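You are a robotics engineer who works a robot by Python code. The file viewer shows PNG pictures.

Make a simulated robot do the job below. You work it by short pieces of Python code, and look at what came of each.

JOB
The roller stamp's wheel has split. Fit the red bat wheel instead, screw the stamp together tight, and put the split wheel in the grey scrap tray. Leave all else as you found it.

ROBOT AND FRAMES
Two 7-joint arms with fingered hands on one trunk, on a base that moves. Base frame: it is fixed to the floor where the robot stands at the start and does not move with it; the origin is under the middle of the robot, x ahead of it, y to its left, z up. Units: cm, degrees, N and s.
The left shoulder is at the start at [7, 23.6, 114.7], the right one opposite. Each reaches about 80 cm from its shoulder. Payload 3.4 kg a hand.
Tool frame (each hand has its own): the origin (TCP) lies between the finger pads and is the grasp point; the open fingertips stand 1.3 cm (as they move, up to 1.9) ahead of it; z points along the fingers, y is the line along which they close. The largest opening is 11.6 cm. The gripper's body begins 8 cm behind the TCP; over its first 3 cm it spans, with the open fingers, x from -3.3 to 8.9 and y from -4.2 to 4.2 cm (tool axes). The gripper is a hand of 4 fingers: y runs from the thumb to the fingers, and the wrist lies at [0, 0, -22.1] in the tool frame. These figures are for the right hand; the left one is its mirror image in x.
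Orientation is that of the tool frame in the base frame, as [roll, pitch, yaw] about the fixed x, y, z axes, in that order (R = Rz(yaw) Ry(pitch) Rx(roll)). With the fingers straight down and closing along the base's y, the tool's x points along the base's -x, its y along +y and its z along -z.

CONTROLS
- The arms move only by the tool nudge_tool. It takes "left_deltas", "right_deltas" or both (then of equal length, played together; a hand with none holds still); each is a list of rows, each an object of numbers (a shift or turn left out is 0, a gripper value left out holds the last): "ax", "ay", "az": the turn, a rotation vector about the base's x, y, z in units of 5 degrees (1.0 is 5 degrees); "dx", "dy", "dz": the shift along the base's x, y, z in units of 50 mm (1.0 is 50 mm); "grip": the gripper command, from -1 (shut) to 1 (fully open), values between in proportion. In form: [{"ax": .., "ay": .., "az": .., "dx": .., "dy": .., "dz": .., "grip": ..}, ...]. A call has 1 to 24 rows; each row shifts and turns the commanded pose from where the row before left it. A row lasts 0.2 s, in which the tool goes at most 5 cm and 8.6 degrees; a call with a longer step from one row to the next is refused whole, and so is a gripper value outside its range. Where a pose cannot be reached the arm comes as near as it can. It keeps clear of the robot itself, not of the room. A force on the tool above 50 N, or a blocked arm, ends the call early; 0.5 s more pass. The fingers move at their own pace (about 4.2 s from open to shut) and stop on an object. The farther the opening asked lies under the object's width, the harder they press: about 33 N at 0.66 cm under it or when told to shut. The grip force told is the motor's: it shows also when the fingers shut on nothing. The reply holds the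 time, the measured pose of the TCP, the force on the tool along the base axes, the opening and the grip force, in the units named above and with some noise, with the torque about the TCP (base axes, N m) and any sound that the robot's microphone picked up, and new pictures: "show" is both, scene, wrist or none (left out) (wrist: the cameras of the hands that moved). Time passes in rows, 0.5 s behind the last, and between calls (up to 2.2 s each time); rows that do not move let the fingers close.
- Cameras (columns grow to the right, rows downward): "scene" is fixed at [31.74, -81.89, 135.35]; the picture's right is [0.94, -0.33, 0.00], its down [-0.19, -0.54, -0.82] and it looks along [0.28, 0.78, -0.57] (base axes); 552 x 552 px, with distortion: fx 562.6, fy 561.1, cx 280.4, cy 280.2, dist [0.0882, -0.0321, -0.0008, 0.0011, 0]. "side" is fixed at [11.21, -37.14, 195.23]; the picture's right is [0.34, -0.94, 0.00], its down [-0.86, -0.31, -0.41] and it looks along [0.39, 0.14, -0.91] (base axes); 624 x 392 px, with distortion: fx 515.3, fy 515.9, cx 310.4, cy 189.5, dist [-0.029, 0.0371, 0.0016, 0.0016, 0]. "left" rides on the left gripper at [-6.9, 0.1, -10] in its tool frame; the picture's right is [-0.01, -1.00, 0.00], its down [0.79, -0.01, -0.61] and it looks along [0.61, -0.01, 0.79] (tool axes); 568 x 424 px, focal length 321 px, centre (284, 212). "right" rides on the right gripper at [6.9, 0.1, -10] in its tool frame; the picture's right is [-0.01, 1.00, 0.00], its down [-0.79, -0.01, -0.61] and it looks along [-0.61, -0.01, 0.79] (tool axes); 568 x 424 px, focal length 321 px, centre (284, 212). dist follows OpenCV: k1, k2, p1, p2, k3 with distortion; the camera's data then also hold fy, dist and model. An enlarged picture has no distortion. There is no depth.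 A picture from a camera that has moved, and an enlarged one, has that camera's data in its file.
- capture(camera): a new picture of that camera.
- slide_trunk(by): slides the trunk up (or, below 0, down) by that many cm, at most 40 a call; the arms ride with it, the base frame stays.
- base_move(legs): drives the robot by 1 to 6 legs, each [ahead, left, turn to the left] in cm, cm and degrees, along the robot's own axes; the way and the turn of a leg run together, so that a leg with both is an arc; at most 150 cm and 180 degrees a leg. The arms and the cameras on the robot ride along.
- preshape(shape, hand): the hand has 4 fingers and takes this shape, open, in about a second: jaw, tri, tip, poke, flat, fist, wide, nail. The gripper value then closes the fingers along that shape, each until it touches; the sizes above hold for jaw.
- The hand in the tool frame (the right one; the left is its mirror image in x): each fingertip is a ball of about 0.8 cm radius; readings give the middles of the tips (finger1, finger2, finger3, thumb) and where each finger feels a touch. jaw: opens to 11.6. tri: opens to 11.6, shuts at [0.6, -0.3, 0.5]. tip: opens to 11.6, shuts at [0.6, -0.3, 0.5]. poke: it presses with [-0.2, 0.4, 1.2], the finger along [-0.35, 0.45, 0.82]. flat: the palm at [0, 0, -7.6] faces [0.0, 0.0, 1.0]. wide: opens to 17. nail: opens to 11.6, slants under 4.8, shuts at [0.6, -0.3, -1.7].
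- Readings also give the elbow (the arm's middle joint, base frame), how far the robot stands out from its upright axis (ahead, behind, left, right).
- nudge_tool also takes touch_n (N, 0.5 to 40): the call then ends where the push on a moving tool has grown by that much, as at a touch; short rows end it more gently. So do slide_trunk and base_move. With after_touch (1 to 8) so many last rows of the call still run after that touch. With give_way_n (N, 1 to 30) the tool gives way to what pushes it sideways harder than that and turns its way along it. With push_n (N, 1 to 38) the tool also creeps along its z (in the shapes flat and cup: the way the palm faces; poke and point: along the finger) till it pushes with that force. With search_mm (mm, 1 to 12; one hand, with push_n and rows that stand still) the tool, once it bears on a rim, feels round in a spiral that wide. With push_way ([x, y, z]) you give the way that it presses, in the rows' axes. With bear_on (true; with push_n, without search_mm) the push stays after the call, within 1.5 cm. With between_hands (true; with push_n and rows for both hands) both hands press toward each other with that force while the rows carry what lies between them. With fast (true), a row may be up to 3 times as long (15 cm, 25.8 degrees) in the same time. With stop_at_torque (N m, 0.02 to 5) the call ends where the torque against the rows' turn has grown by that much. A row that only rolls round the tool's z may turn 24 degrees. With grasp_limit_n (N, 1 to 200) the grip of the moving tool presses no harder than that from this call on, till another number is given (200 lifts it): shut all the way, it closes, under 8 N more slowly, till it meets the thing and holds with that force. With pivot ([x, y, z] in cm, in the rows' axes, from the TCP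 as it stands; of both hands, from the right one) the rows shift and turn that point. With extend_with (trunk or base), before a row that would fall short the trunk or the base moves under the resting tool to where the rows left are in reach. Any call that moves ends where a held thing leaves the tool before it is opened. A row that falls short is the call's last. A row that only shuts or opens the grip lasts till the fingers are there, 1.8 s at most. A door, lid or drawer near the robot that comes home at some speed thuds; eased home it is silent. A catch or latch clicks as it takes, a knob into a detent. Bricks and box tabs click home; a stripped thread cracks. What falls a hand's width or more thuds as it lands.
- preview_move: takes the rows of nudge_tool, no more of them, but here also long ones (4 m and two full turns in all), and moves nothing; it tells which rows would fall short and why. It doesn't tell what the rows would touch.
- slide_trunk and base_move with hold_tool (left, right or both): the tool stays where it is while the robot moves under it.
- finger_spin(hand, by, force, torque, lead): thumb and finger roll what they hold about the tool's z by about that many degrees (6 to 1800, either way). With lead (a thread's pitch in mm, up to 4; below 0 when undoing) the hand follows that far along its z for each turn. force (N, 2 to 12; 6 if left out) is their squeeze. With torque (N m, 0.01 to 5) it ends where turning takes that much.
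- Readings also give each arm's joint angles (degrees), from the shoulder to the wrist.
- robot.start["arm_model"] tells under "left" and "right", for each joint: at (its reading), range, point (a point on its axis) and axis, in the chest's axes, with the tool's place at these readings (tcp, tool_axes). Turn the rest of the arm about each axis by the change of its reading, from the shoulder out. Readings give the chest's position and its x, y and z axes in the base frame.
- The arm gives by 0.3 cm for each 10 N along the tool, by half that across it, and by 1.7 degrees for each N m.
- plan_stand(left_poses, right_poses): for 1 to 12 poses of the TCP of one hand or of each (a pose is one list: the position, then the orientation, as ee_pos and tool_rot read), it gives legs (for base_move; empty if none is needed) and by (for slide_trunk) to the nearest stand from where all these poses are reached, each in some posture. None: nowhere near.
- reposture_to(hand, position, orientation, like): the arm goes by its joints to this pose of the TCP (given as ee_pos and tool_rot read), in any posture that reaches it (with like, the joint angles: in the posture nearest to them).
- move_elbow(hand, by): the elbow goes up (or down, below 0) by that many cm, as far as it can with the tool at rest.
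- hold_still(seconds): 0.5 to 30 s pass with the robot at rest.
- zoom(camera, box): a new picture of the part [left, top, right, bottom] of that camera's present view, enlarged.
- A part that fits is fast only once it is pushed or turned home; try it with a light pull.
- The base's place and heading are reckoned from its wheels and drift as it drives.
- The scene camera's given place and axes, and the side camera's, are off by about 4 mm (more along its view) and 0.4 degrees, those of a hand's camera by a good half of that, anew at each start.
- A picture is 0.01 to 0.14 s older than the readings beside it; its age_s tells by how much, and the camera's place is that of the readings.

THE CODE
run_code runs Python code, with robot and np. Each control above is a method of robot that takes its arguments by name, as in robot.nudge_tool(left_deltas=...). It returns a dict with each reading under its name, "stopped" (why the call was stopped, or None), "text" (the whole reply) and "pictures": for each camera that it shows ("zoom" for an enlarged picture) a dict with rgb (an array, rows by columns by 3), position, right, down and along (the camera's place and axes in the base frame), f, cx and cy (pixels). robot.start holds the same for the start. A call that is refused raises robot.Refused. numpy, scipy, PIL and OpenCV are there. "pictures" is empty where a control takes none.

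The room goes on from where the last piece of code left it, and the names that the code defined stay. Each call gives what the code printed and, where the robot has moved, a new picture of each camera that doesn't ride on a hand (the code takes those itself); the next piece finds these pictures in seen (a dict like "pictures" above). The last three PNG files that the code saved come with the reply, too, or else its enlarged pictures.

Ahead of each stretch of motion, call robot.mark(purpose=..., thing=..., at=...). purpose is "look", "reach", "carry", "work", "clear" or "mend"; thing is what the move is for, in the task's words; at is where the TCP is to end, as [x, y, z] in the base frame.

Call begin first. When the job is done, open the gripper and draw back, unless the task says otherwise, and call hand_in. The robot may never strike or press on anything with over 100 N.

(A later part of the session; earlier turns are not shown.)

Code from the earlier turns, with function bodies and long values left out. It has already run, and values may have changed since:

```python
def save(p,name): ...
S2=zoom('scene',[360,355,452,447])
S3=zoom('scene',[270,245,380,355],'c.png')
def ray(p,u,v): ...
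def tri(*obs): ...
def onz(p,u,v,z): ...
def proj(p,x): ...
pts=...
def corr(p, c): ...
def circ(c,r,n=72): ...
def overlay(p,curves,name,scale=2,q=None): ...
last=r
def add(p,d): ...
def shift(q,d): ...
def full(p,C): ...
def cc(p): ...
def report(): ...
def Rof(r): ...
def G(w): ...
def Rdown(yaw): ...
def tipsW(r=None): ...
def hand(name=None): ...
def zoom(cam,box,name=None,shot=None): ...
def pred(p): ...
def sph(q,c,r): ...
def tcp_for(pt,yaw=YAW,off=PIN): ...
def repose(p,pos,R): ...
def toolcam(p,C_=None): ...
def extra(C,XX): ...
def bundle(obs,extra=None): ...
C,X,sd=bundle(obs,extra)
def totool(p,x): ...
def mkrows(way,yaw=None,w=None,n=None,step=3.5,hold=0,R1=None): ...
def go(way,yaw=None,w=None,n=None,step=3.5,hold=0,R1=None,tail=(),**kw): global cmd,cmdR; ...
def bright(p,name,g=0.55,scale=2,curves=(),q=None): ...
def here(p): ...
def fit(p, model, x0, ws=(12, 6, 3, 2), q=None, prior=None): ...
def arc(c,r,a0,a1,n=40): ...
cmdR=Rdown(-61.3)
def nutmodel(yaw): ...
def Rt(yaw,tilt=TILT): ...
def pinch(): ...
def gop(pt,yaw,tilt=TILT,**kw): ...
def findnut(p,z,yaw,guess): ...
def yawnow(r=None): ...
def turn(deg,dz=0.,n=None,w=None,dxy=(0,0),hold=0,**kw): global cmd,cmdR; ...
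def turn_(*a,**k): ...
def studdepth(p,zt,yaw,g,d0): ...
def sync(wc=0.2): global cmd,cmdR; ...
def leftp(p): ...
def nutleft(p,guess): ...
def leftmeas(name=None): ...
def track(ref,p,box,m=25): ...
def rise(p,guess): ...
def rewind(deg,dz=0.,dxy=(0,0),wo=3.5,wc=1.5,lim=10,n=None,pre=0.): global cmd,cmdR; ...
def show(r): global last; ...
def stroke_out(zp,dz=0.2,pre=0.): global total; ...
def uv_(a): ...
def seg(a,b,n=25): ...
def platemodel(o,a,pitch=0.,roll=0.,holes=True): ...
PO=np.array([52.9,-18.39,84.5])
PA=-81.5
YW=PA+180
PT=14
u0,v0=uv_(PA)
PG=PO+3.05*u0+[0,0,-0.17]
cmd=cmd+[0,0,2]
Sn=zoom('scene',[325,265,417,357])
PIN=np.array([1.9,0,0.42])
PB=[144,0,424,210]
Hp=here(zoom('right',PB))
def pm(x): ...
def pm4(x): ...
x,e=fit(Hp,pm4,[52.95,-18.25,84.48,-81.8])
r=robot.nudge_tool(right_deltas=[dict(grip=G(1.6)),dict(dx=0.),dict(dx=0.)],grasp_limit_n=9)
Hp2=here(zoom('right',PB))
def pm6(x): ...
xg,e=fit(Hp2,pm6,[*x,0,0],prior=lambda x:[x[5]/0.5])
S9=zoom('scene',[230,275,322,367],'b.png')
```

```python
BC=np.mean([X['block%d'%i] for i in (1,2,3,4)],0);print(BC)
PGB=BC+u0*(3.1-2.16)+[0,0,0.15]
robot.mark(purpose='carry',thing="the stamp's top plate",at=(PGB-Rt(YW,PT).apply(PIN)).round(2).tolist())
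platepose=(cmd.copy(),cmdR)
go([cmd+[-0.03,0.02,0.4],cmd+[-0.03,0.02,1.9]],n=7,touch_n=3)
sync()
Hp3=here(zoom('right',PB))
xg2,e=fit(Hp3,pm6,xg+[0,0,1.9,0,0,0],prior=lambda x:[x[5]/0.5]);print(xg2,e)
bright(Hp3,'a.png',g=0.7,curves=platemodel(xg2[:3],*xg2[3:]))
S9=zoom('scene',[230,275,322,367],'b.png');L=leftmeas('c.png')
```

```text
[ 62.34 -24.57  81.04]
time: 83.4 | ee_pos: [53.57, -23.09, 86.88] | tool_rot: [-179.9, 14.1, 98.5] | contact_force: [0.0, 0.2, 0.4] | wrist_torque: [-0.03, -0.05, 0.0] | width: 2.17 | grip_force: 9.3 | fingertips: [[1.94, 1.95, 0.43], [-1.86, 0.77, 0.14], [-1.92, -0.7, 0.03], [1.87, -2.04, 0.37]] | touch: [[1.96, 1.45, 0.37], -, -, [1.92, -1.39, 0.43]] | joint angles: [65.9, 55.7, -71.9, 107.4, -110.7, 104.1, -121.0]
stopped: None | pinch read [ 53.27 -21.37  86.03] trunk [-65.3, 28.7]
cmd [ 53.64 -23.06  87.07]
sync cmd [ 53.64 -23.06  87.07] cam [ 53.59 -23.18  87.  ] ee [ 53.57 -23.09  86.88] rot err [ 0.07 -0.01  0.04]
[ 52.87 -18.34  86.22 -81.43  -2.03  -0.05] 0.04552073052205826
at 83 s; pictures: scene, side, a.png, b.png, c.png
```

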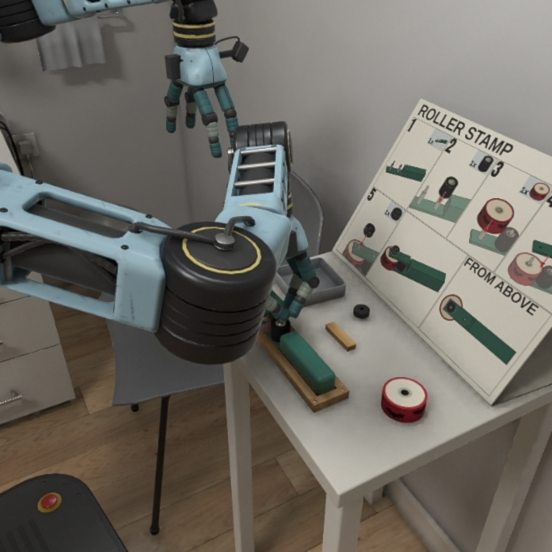

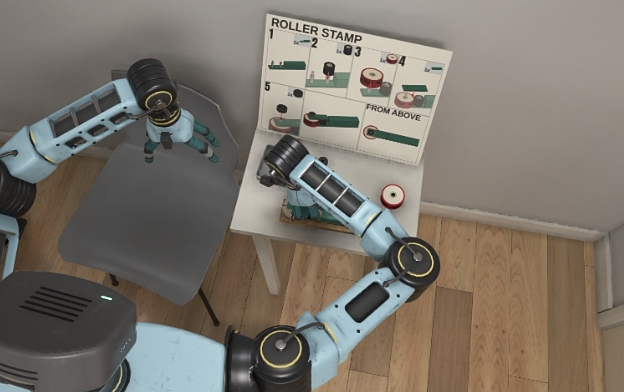

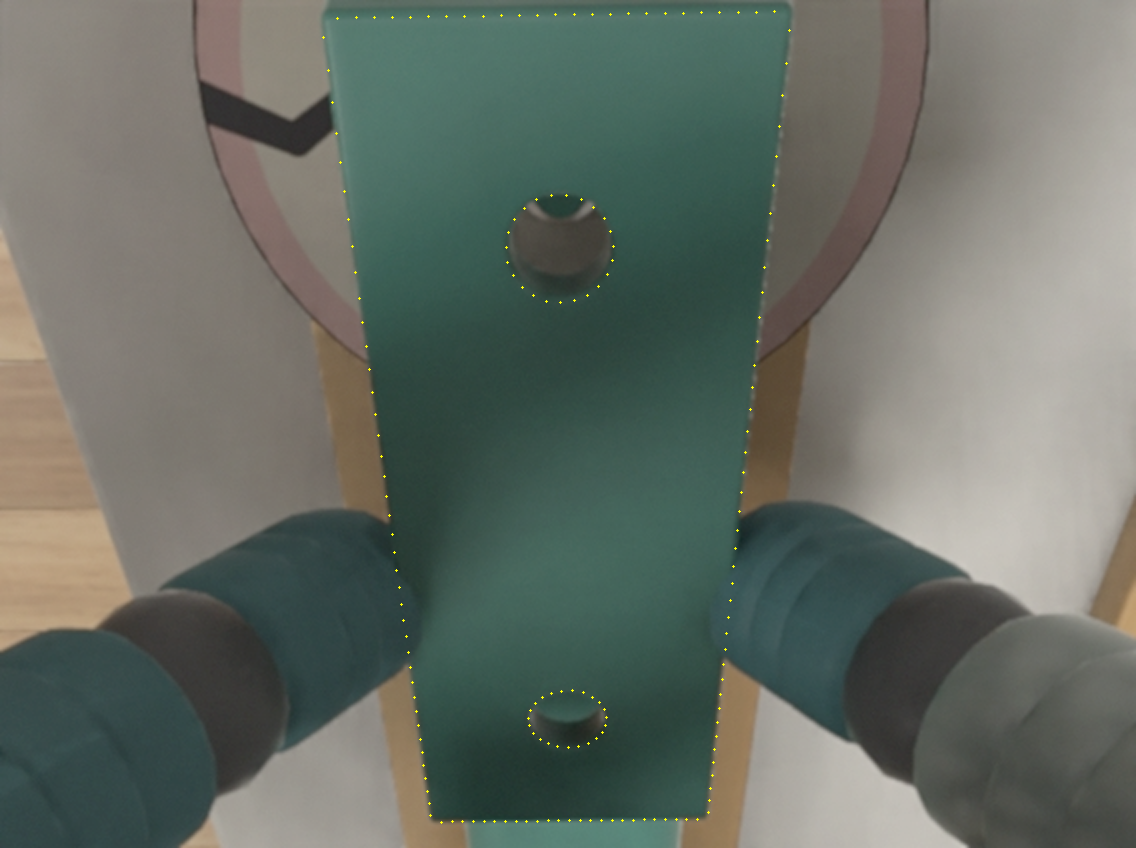

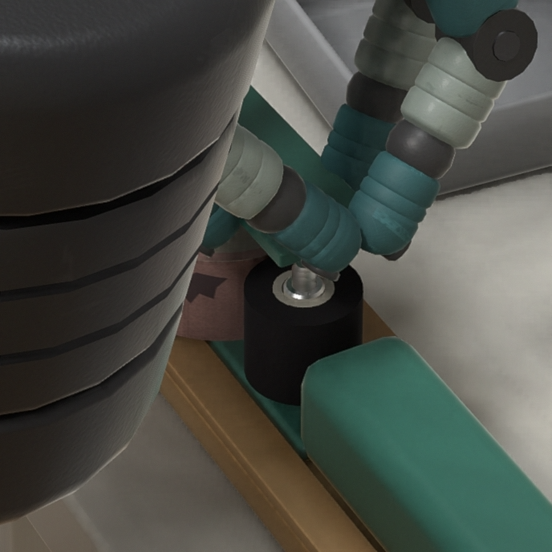

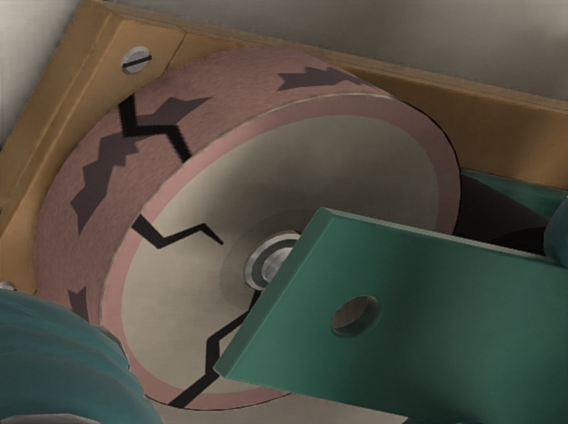

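```python
p=pinch()
gop([p+[2,-0.5,0.4],[58.5,-24,86.0],PGB+[-0.6,0.2,2.8],PGB+[0,0,0.9]],98.7,12,n=9)
sync();print(pinch(),PGB)
Hp4=here(zoom('right',PB))
g=pinch()-3.08*u0+[0,0,0.22]
x4,e=fit(Hp4,pm6,[*g,-81.3,0,0],prior=lambda x:[x[5]/0.5]);print(x4,e,'plate centre',x4[:3]+2.16*u0,BC)
bright(Hp4,'a.png',g=0.7,scale=1,curves=platemodel(x4[:3],*x4[3:]))
S9=zoom('scene',[295,285,387,377]);bright(S9,'b.png',g=0.7,curves=platemodel(x4[:3],*x4[3:]))
```

```text
time: 85.7 | ee_pos: [62.63, -27.28, 82.88] | tool_rot: [-179.6, 12.3, 99.0] | contact_force: [-0.2, 1.2, 0.0] | wrist_torque: [0.01, 0.02, 0.05] | width: 2.17 | grip_force: 8.6 | fingertips: [[1.94, 1.95, 0.43], [-1.86, 0.77, 0.14], [-1.92, -0.7, 0.03], [1.87, -2.04, 0.37]] | touch: [[1.85, 1.38, 0.37], -, -, [1.85, -1.44, 0.44]] | joint angles: [65.9, 51.6, -72.9, 82.3, -113.6, 93.8, -140.6]
stopped: None | pinch read [ 62.3  -25.53  82.08] trunk [-65.3, 28.7]
cmd [ 62.75 -27.25  82.89]
sync cmd [ 62.75 -27.25  82.89] cam [ 62.81 -27.31  82.86] ee [ 62.63 -27.28  82.88] rot err [-0.26  0.33  0.15]
[ 62.45 -25.54  82.06] [ 62.48 -25.5   81.19]
[ 61.98 -22.48  82.29 -81.15  -0.01  -0.57] 0.03853144686613517 plate centre [ 62.3  -24.62  82.29] [ 62.34 -24.57  81.04]
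at 86 s; pictures: scene, side, a.png, b.png
```

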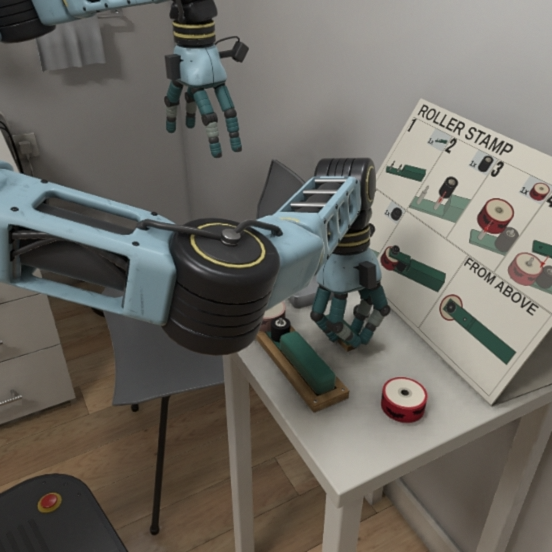

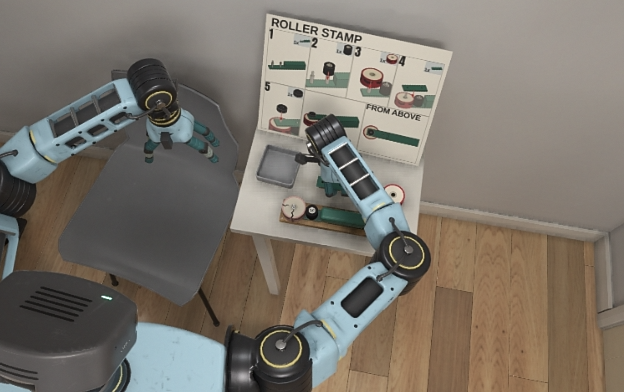

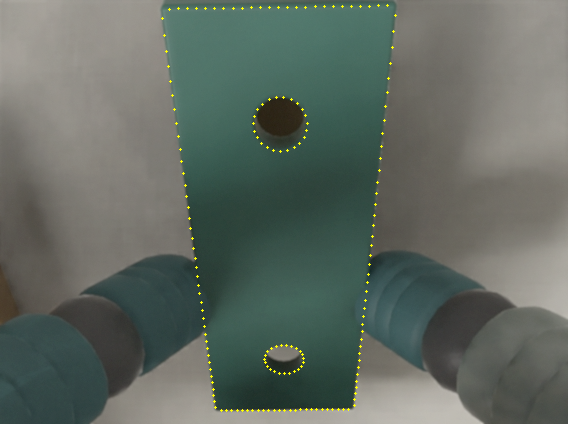

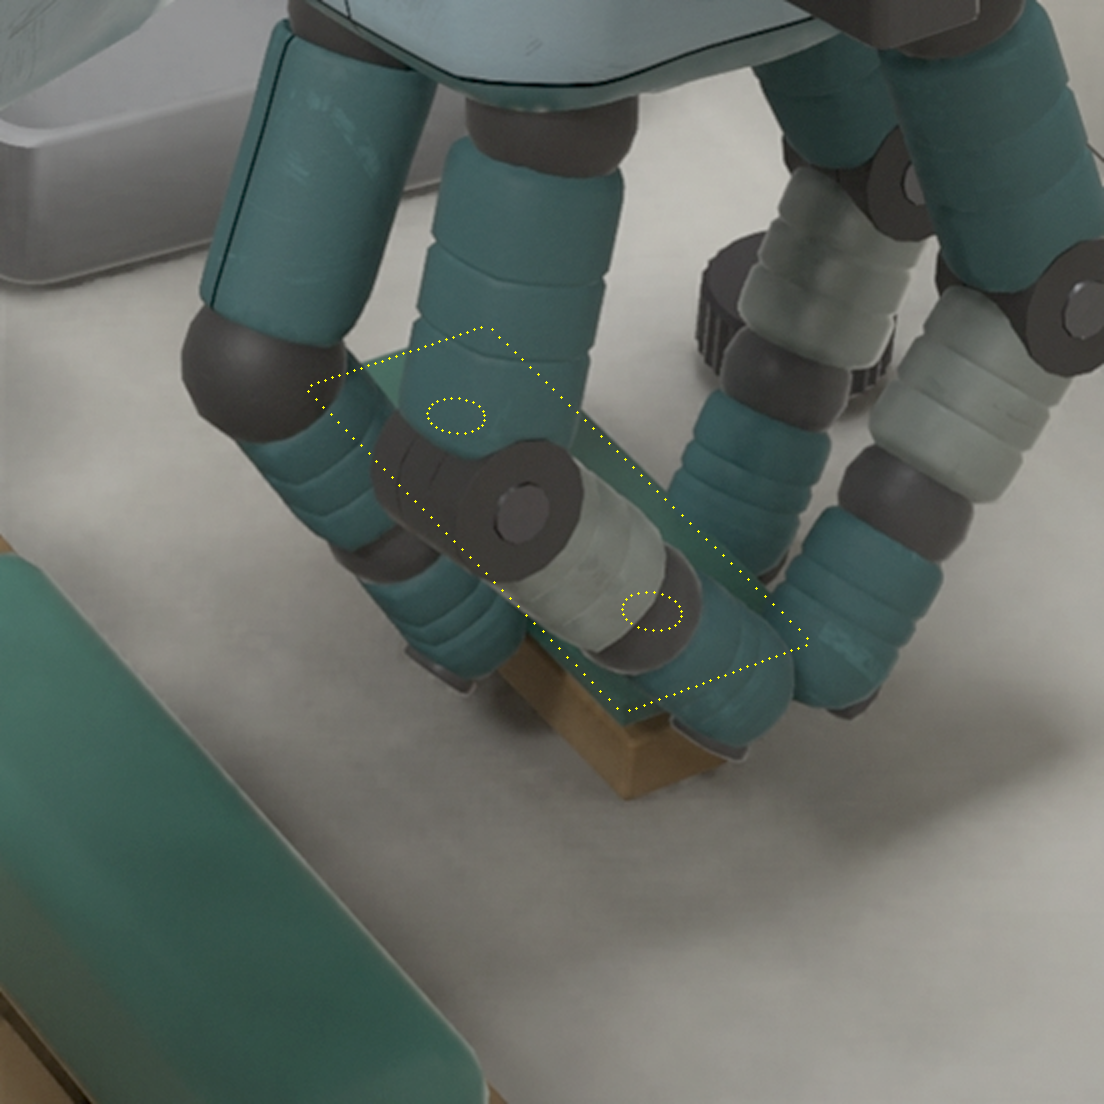

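```python
r=go([cmd+[0.03,0.03,-1.1]],n=7,touch_n=2.5)
sync(0.0 if r['stopped'] else 0.2);print(pinch())
Hp5=here(zoom('right',PB))
g=pinch()-3.08*u0+[0,0,0.22]
x5,e=fit(Hp5,pm6,[*g,-81.3,0,0],prior=lambda x:[x[5]/0.5]);print(x5,e)
S9=zoom('scene',[295,285,387,377],'b.png')
T9=zoom('side',[270,180,374,245]);L15=leftmeas()
RWH=2.78
xr,e=fit(S2,lambda x:[circ([x[0],x[1],X['red top'][2]],x[2]),circ([x[0],x[1],X['red top'][2]],x[3]),circ([x[0],x[1],X['red top'][2]],x[4],30)],[*X['red top'][:2],2.78,2.45,0.52],ws=(4,2));print('red',xr,e)
RWH,RIN,RBO=xr[2:]
wm=lambda c:[circ(c,RWH),circ(c,RIN)]
for p in (T9,L15):
    xw,e=fit(p,lambda x:wm([x[0],x[1],84.0]),[52.87,-18.36],ws=(5,3,2));print(xw,e)
xw,e=fit(L15,lambda x:wm(x),[52.87,-18.36,84],ws=(5,3,2));print(xw,e)
bright(T9,'a.png',g=0.8,curves=wm(xw))
```

```text
time: 87.6 | ee_pos: [62.73, -27.17, 81.8] | tool_rot: [-179.7, 12.1, 98.9] | contact_force: [1.7, -0.4, 2.0] | wrist_torque: [0.04, 0.03, 0.02] | width: 2.17 | grip_force: 8.8 | fingertips: [[1.85, 1.91, 0.38], [-1.86, 0.77, 0.14], [-1.92, -0.7, 0.03], [1.87, -2.04, 0.37]] | touch: [[1.91, 1.38, 0.42], -, -, [1.89, -1.38, 0.45]] | joint angles: [65.0, 51.2, -73.3, 81.6, -114.1, 92.5, -140.5]
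stopped: None | pinch read [ 62.39 -25.46  81.04] trunk [-65.3, 28.7]
cmd [ 62.76 -27.25  81.77]
sync cmd [ 62.76 -27.25  81.77] cam [ 62.86 -27.11  81.94] ee [ 62.73 -27.17  81.8 ] rot err [ 0.18 -0.09 -0.04]
[ 62.51 -25.41  81.04]
[ 62.05 -22.35  81.36 -81.25   0.23   0.02] 0.03225490527168262
red [ 64.24 -39.47   2.79   2.45   0.53] 0.07765895873583226
[ 52.9  -18.39] 0.2584787645810811
[ 52.9  -18.44] 0.42967244513849184
[ 52.9  -18.42  84.03] 0.33159306991600423
at 88 s; pictures: scene, side, b.png, a.png
```

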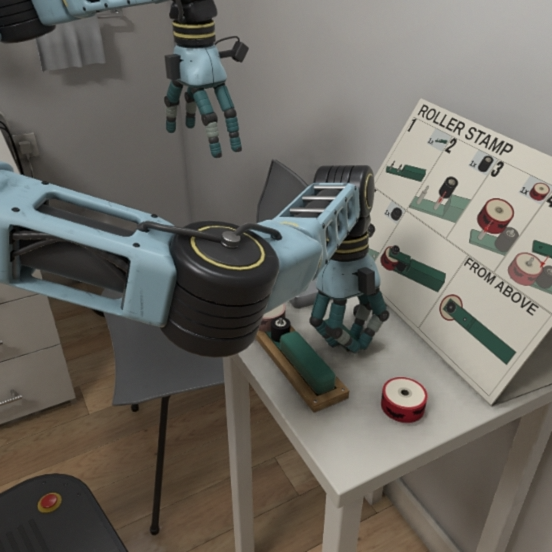

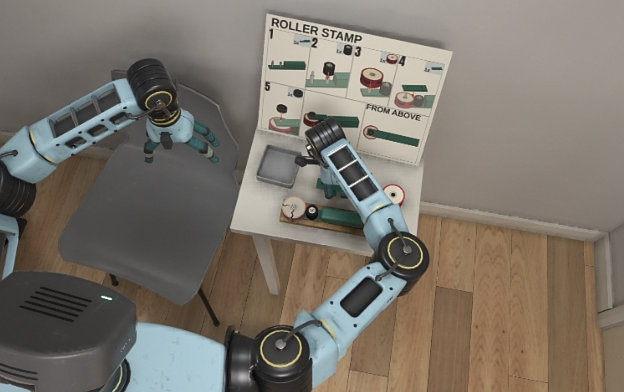

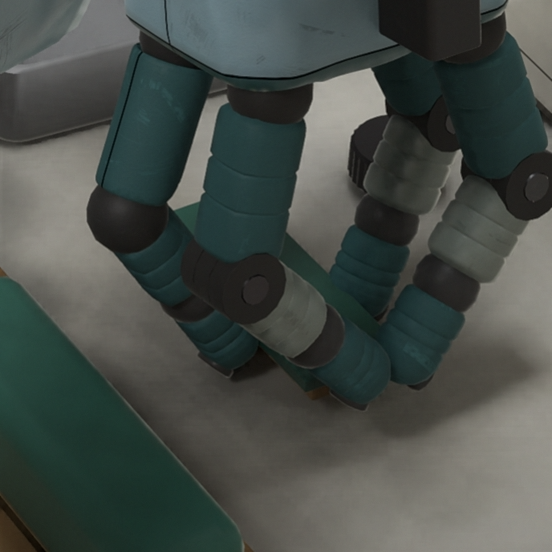

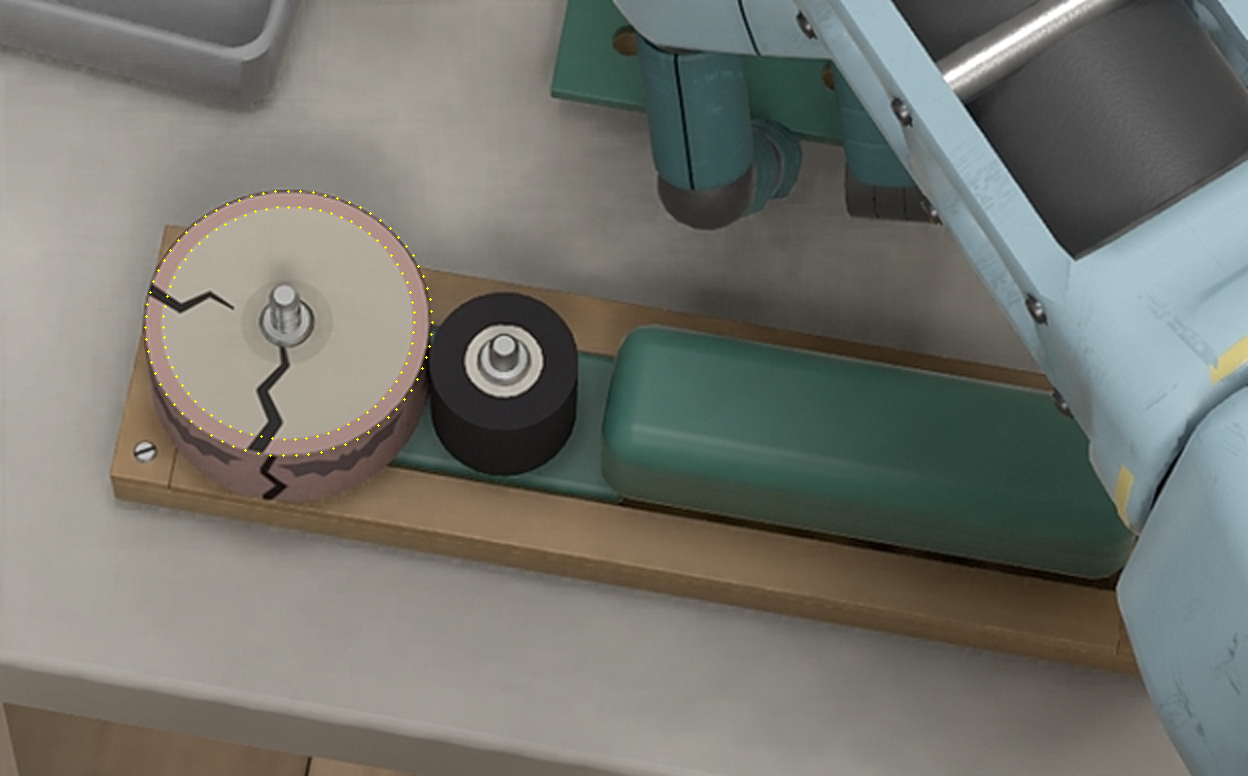

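```python
restpose=(cmd.copy(),cmdR)
robot.mark(purpose='clear',thing="the stamp's top plate",at=(cmd+[0,0,2]).round(2).tolist())
r=robot.nudge_tool(right_deltas=[dict(dz=0.02,grip=G(3.8)),dict(grip=G(3.8)),dict(dz=0.1),dict(dz=0.28)]);show(r);cmd=cmd+[0,0,2]
WC=np.array([52.9,-18.41,84.03]);WG=WC+[0,0,-0.65+0.45]
robot.mark(purpose='reach',thing="the split wheel",at=WG.round(2).tolist())
go([[61.5,-26,86.8],[57,-22,87.9],[53.6,-19,87.6],WG+[0,0,2.3]],98.5,w=6.0,n=10)
sync();print(cmd,WG)
WB=[154,70,414,264]
Hw=here(zoom('right',WB))
xw2,e=fit(Hw,wm,WC);print(xw2,e)
bright(Hw,'a.png',g=0.7,curves=wm(xw2),scale=1)
S9=zoom('scene',[295,285,387,377],'b.png')
```

```text
time: 89.0 | ee_pos: [62.77, -27.22, 83.82] | tool_rot: [-179.7, 12.1, 98.9] | contact_force: [0.2, 0.3, -0.6] | wrist_torque: [-0.01, -0.03, 0.02] | width: 3.87 | grip_force: 0.1 | fingertips: [[1.92, 2.76, 0.5], [-1.92, 2.7, 0.46], [-1.88, -2.65, 0.55], [1.93, -2.67, 0.47]] | joint angles: [66.7, 51.9, -72.5, 82.8, -113.2, 94.9, -140.6]
stopped: None | pinch read [ 62.54 -25.45  82.94] trunk [-65.3, 28.7]
time: 91.5 | ee_pos: [52.78, -18.58, 86.24] | tool_rot: [179.8, 0.1, 98.6] | contact_force: [0.3, 0.4, -1.0] | wrist_torque: [0.03, 0.01, 0.01] | width: 5.99 | grip_force: 0.0 | fingertips: [[1.92, 3.82, 0.51], [-1.86, 3.84, 0.4], [-1.89, -3.71, 0.5], [1.9, -3.78, 0.49]] | joint angles: [62.3, 56.4, -68.0, 108.1, -105.1, 93.0, -121.0]
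stopped: None | pinch read [ 52.52 -16.69  85.74] trunk [-65.3, 28.7]
cmd [ 52.9  -18.41  86.13]
sync cmd [ 52.9  -18.41  86.13] cam [ 52.85 -18.51  86.25] ee [ 52.78 -18.58  86.24] rot err [-0.02 -0.24  0.12]
[ 52.83 -18.52  86.22] [ 52.9  -18.41  83.83]
[ 52.9  -18.39  84.11] 0.18838264864875295
at 92 s; pictures: scene, side, a.png, b.png
```

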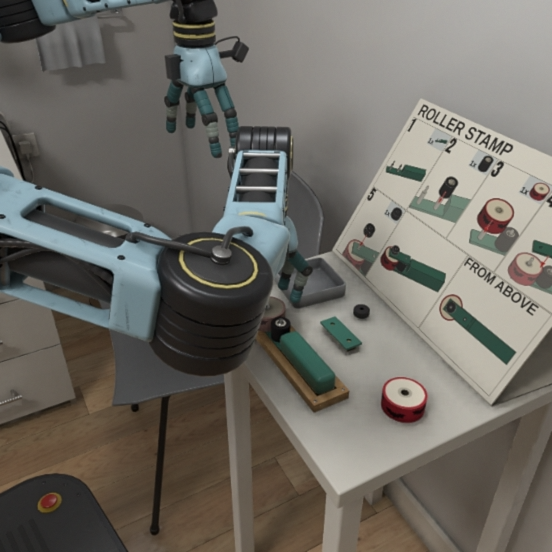

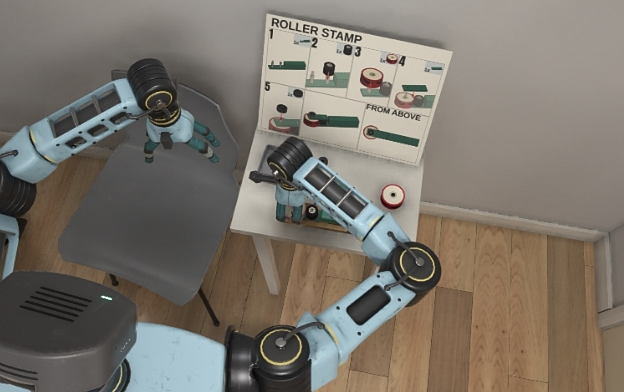

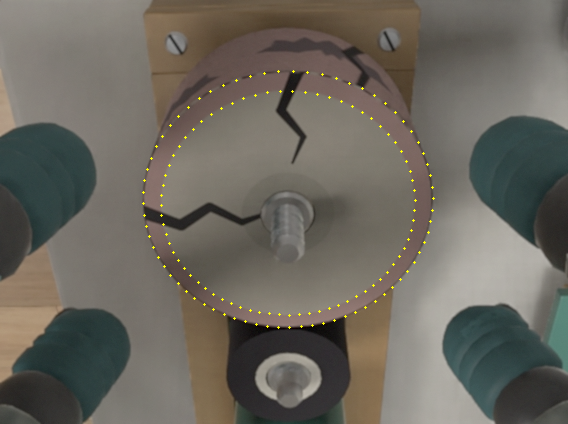

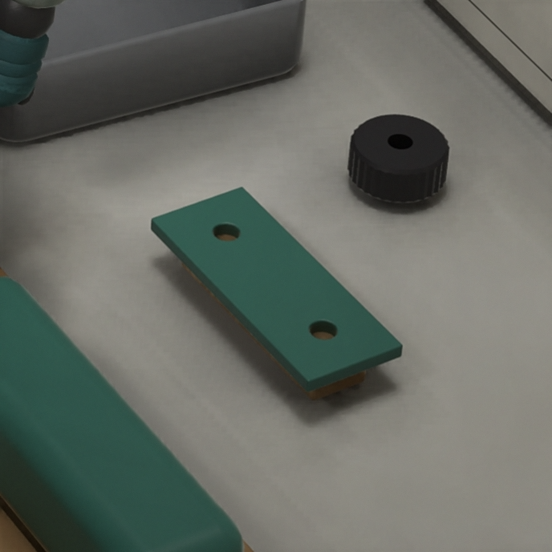

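```python
WG=np.array([xw2[0],xw2[1],83.83])
go([WG+[0,0,1.2],WG],98.5,n=5,touch_n=3)
sync()
Hw1=here(zoom('right',[134,90,434,314]));xw3,e=fit(Hw1,wm,xw2);print('wheel',xw3,e,'rel',xw3-cmd)
d=(xw3-cmd)*[1,1,0]
rows=([dict(dx=d[0]/5,dy=d[1]/5,grip=G(5.2))] if np.linalg.norm(d)>0.08 else [])
if rows: cmd=cmd+d
r=robot.nudge_tool(right_deltas=rows+[dict(grip=G(3.2)),dict(dx=0.),dict(dx=0.)],grasp_limit_n=9);show(r)
Hw2=here(zoom('right',[134,90,434,314]));xw4,e=fit(Hw2,wm,xw3);print('wheel',xw4,e,'rel',xw4-cmd)
bright(Hw2,'a.png',g=0.7,curves=wm(xw4),scale=1)
```

```text
time: 93.2 | ee_pos: [52.86, -18.42, 83.57] | tool_rot: [-179.7, -0.3, 98.6] | contact_force: [0.2, 0.1, 0.9] | wrist_torque: [0.0, -0.01, 0.02] | width: 5.99 | grip_force: 0.1 | fingertips: [[1.92, 3.82, 0.51], [-1.86, 3.84, 0.4], [-1.89, -3.71, 0.5], [1.9, -3.78, 0.49]] | joint angles: [60.1, 55.5, -69.4, 105.9, -106.8, 90.0, -122.0]
stopped: None | pinch read [ 52.59 -16.53  83.08] trunk [-65.3, 28.7]
cmd [ 52.9  -18.39  83.83]
sync cmd [ 52.9  -18.39  83.83] cam [ 52.86 -18.21  83.69] ee [ 52.86 -18.42  83.57] rot err [0.26 0.35 0.11]
wheel [ 52.82 -18.32  84.04] 0.23441443311043564 rel [-0.05  0.01  0.37]
time: 94.3 | ee_pos: [52.86, -18.42, 83.55] | tool_rot: [-179.7, -0.3, 98.6] | contact_force: [-1.1, 0.5, -0.9] | mean force: [-0.46, 0.12, -0.09] | wrist_torque: [0.01, -0.02, 0.01] | width: 4.08 | grip_force: 9.1 | fingertips: [[2.03, 2.71, 0.44], [-1.91, 2.74, 0.4], [-1.91, -2.81, 0.4], [1.88, -2.68, 0.41]] | touch: [[1.57, 2.18, 0.4], [-1.56, 2.24, 0.38], [-1.62, -2.3, 0.45], [1.55, -2.14, 0.39]] | joint angles: [60.1, 55.5, -69.4, 106.0, -106.8, 90.0, -122.0]
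stopped: None | pinch read [ 52.58 -16.48  83.14] trunk [-65.3, 28.7]
wheel [ 52.86 -18.34  84.11] 0.249432486231457 rel [-0.01 -0.01  0.44]
at 94 s; pictures: scene, side, a.png
```

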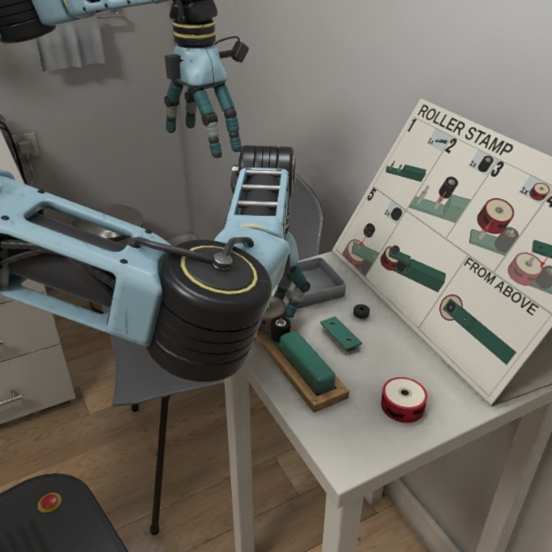

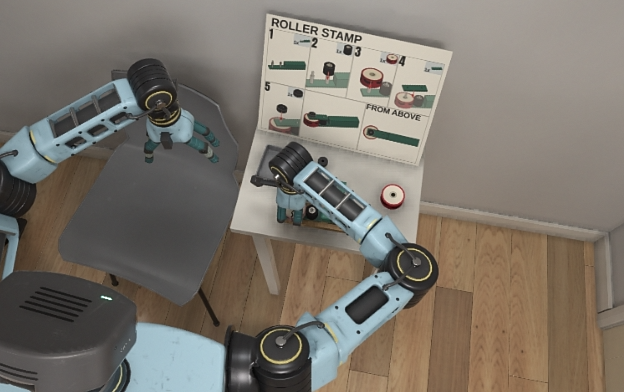

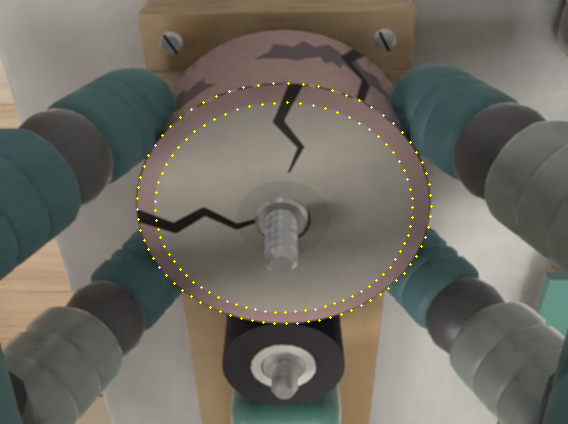

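```python
TRC=np.mean([tri(*[(cc(p),u,v) for p,u,v in pts[k]])[0] for k in pts if k.startswith('tray')],0);print(TRC)
robot.mark(purpose='carry',thing="the split wheel",at=[round(float(TRC[0]),2),round(float(TRC[1]),2),82.5])
wheelpose=(cmd.copy(),cmdR)
Sa=zoom('scene',[230,275,322,367])
go([cmd+[-0.01,0,1.5]],98.5,n=5,touch_n=3)
Sb=zoom('scene',[230,275,322,367],'b.png');dp,s=track(Sa,Sb,[290,345,470,470]);print('handle shift',dp,s)
if np.linalg.norm(dp)<4 and not last['stopped']:
    go([cmd+[0,0,3.3]],n=7,touch_n=3)
    Sb=zoom('scene',[230,275,322,367],'b.png');print(track(Sa,Sb,[290,345,470,470]))
sync();hand('a.png');L=leftmeas('c.png')
```

```text
[ 62.87 -10.9   82.69]
time: 95.8 | ee_pos: [52.93, -18.29, 85.3] | tool_rot: [179.9, -0.1, 98.6] | contact_force: [-0.6, 1.0, -1.0] | wrist_torque: [0.02, 0.03, 0.03] | width: 4.08 | grip_force: 9.3 | fingertips: [[2.03, 2.71, 0.44], [-1.91, 2.74, 0.4], [-1.91, -2.81, 0.4], [1.88, -2.68, 0.41]] | touch: [[1.58, 2.21, 0.37], [-1.64, 2.21, 0.42], [-1.58, -2.31, 0.39], [1.58, -2.15, 0.47]] | joint angles: [61.5, 55.9, -68.4, 107.1, -105.8, 91.9, -121.5]
stopped: None | pinch read [ 52.65 -16.35  84.88] trunk [-65.3, 28.7]
cmd [ 52.86 -18.33  85.17]
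handle shift [ 1.44 -1.81] 0.92
time: 97.7 | ee_pos: [52.98, -18.28, 88.52] | tool_rot: [179.9, 0.0, 98.6] | contact_force: [-0.6, -0.1, -0.5] | wrist_torque: [-0.02, -0.01, 0.0] | width: 4.09 | grip_force: 8.9 | fingertips: [[2.03, 2.71, 0.44], [-1.89, 2.78, 0.41], [-1.91, -2.81, 0.4], [1.88, -2.68, 0.41]] | touch: [[1.59, 2.21, 0.32], [-1.59, 2.18, 0.47], [-1.6, -2.34, 0.34], [1.64, -2.26, 0.42]] | joint angles: [64.5, 56.2, -66.4, 108.3, -102.8, 96.0, -120.8]
stopped: None | pinch read [ 52.7  -16.34  88.1 ] trunk [-65.3, 28.7]
cmd [ 52.86 -18.33  88.47]
(array([-0.44,  0.44]), 1.0)
sync cmd [ 52.86 -18.33  88.47] cam [ 53.04 -18.31  88.62] ee [ 52.98 -18.28  88.52] rot err [ 0.07 -0.08  0.07]
at 98 s; pictures: scene, side, b.png, a.png, c.png
```

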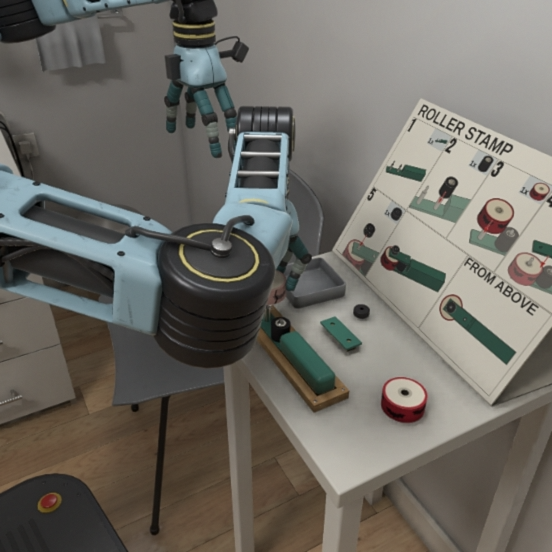

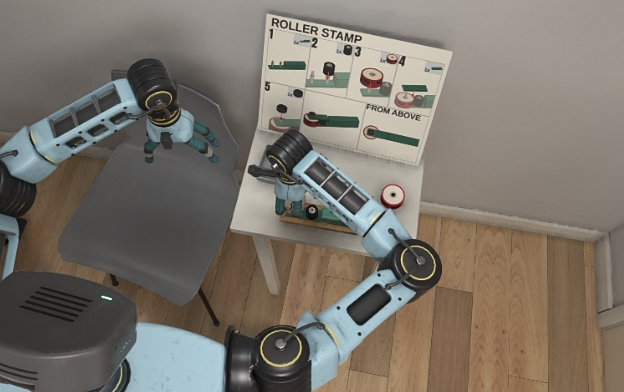

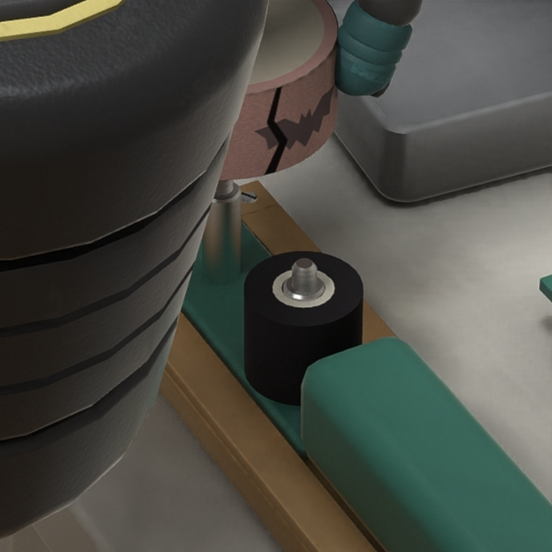

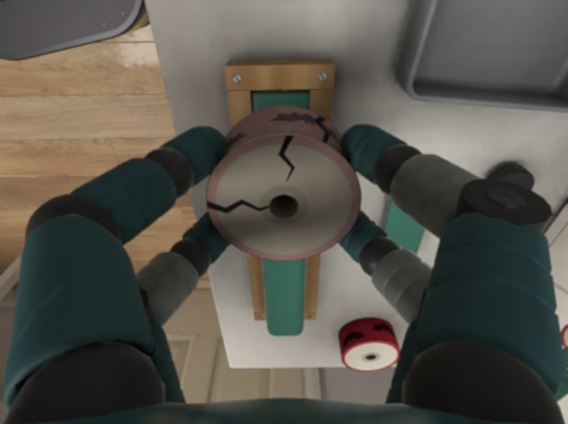

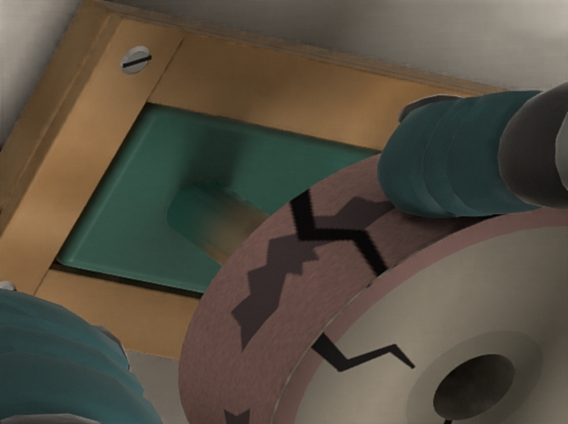

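```python
T10=zoom('side',[240,135,344,200])
def sq(c,a,h,l=3.6):
    u,v=uv_(a);c=np.array(c)
    return [seg(c+h*u-l*v,c+h*u+l*v),seg(c-h*u-l*v,c-h*u+l*v),seg(c+h*v-l*u,c+h*v+l*u),seg(c-h*v-l*u,c-h*v+l*u)]
cv=sq(TRC,4.3,4.85)+sq(TRC,4.3,4.55)
bright(T10,'a.png',g=0.8,curves=cv);bright(S3,'b.png',g=0.8,curves=cv+sq([*TRC[:2],80.45],4.3,4.55))
rows,_,_=mkrows([[TRC[0],TRC[1],86],[TRC[0],TRC[1],82.3]],94.3,n=10);print(robot.preview_move(right_deltas=rows)['text'])
```

```text
every row is in reach
right fingertips at the last pose, as now bent (base frame): [[65.4, -8.9, 81.9], [65.7, -12.6, 81.9], [60.2, -13.0, 81.9], [60.0, -9.2, 81.9]]
at 98 s; pictures: scene, side, a.png, b.png
```

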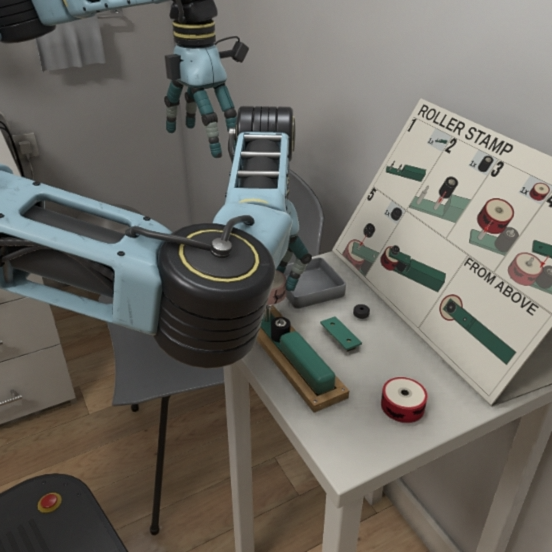

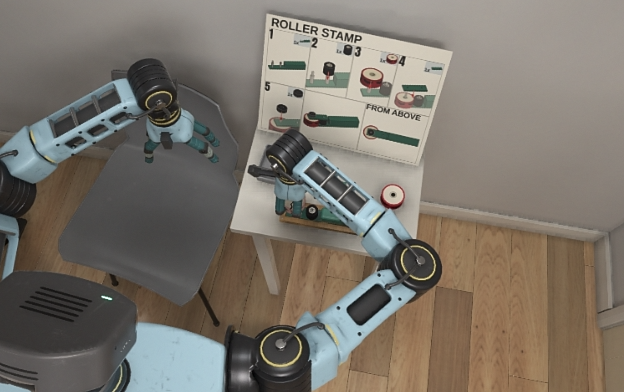

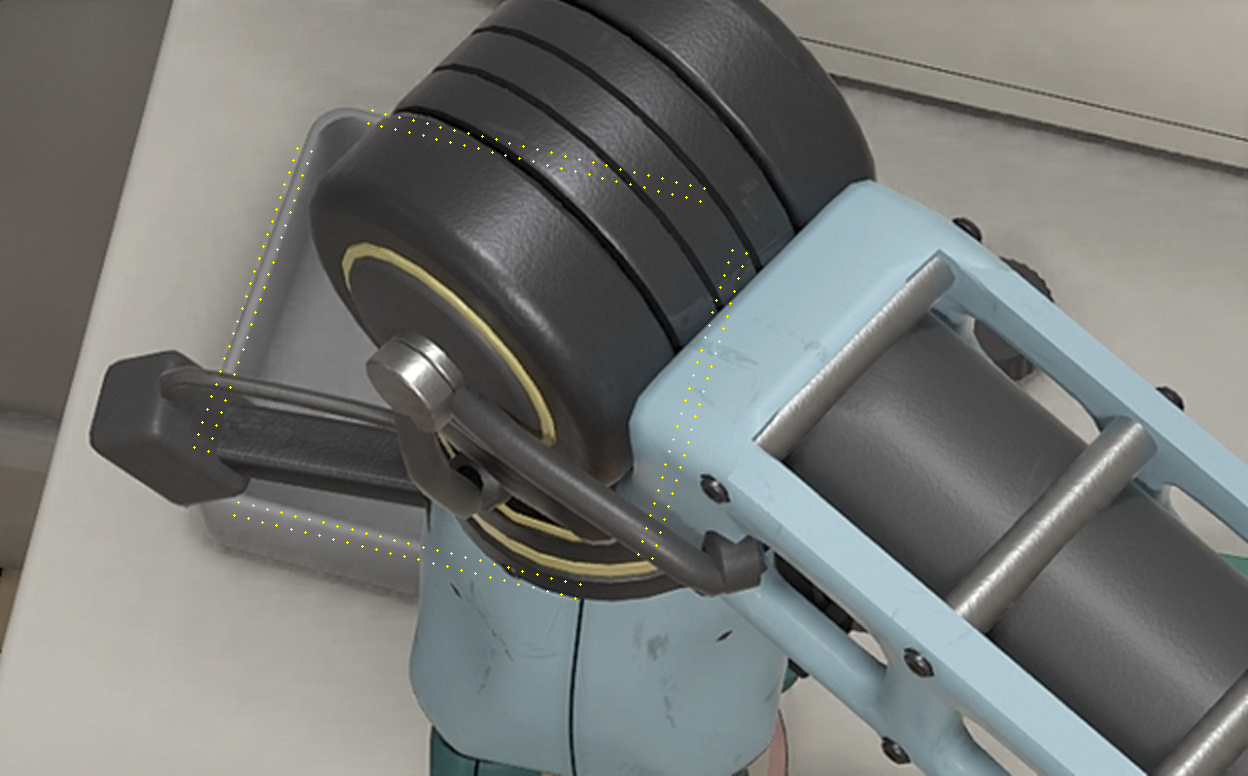

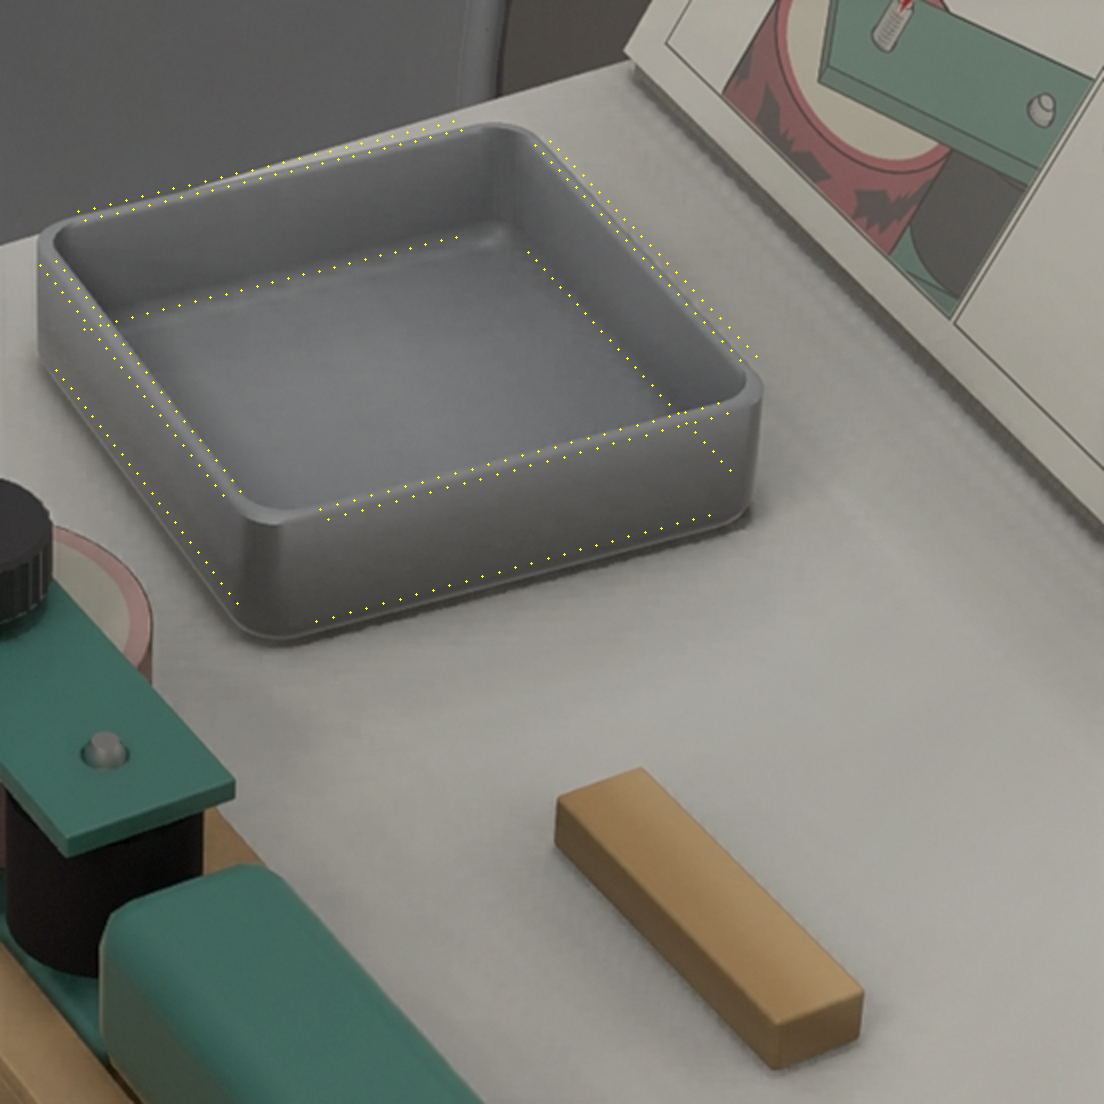

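```python
tx,ty=62.82,-10.9
go([[56,-16,88.7],[61,-12.3,87.6],[tx,ty,86.0],[tx,ty,84.6]],94.3,n=9)
sync()
r=go([[tx,ty,83.6],[tx,ty,82.25]],94.3,n=9,touch_n=2.5)
sync(0.0 if r['stopped'] else 0.2);print(cmd)
H=here(hand());bright(H,'a.png',g=0.8,curves=sq([tx,ty,82.7],4.3,4.5));zoom('scene',[265,230,357,322],'b.png');
```

```text
time: 100.0 | ee_pos: [62.8, -10.93, 84.57] | tool_rot: [180.0, 0.3, 94.0] | contact_force: [0.4, -0.4, -1.0] | wrist_torque: [-0.02, -0.04, -0.01] | width: 4.09 | grip_force: 9.1 | fingertips: [[2.03, 2.71, 0.44], [-1.89, 2.78, 0.41], [-1.91, -2.81, 0.4], [1.88, -2.68, 0.41]] | touch: [[1.57, 2.21, 0.35], [-1.62, 2.33, 0.41], [-1.62, -2.35, 0.39], [1.6, -2.26, 0.46]] | joint angles: [69.9, 31.0, -70.8, 69.2, -109.4, 91.7, -129.7]
stopped: None | pinch read [62.68 -8.98 84.13] trunk [-65.3, 28.7]
cmd [ 62.82 -10.9   84.6 ]
sync cmd [ 62.82 -10.9   84.6 ] cam [ 62.96 -10.88  84.66] ee [ 62.8  -10.93  84.57] rot err [-0.3  -0.02 -0.29]
time: 102.5 | ee_pos: [62.61, -10.86, 82.51] | tool_rot: [180.0, 0.0, 94.4] | contact_force: [-0.1, 0.3, 0.0] | wrist_torque: [0.04, 0.0, 0.02] | width: 4.09 | grip_force: 9.1 | fingertips: [[2.03, 2.71, 0.44], [-1.89, 2.78, 0.41], [-1.91, -2.81, 0.4], [1.88, -2.68, 0.41]] | touch: [[1.59, 2.26, 0.41], [-1.53, 2.27, 0.4], [-1.54, -2.31, 0.39], [1.6, -2.18, 0.42]] | joint angles: [68.1, 30.7, -71.6, 68.1, -110.0, 89.0, -130.6] | stopped in row 9 (right hand): the force on the tool changed by as much as was asked; the commanded pose now lies on the row's line, as far along as the tool got
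stopped: stopped in row 9 (right hand): the force on the tool changed by as much as was asked; the commanded pose now lies on the row's line, as far along as the tool got | pinch read [62.47 -8.91 82.09] trunk [-65.3, 28.7]
cmd [ 62.61 -10.86  82.51]
sync cmd [ 62.61 -10.86  82.51] cam [ 62.74 -10.87  82.54] ee [ 62.61 -10.86  82.51] rot err [ 0.   -0.05  0.12]
[ 62.67 -10.87  82.53]
at 103 s; pictures: scene, side, a.png, b.png
```

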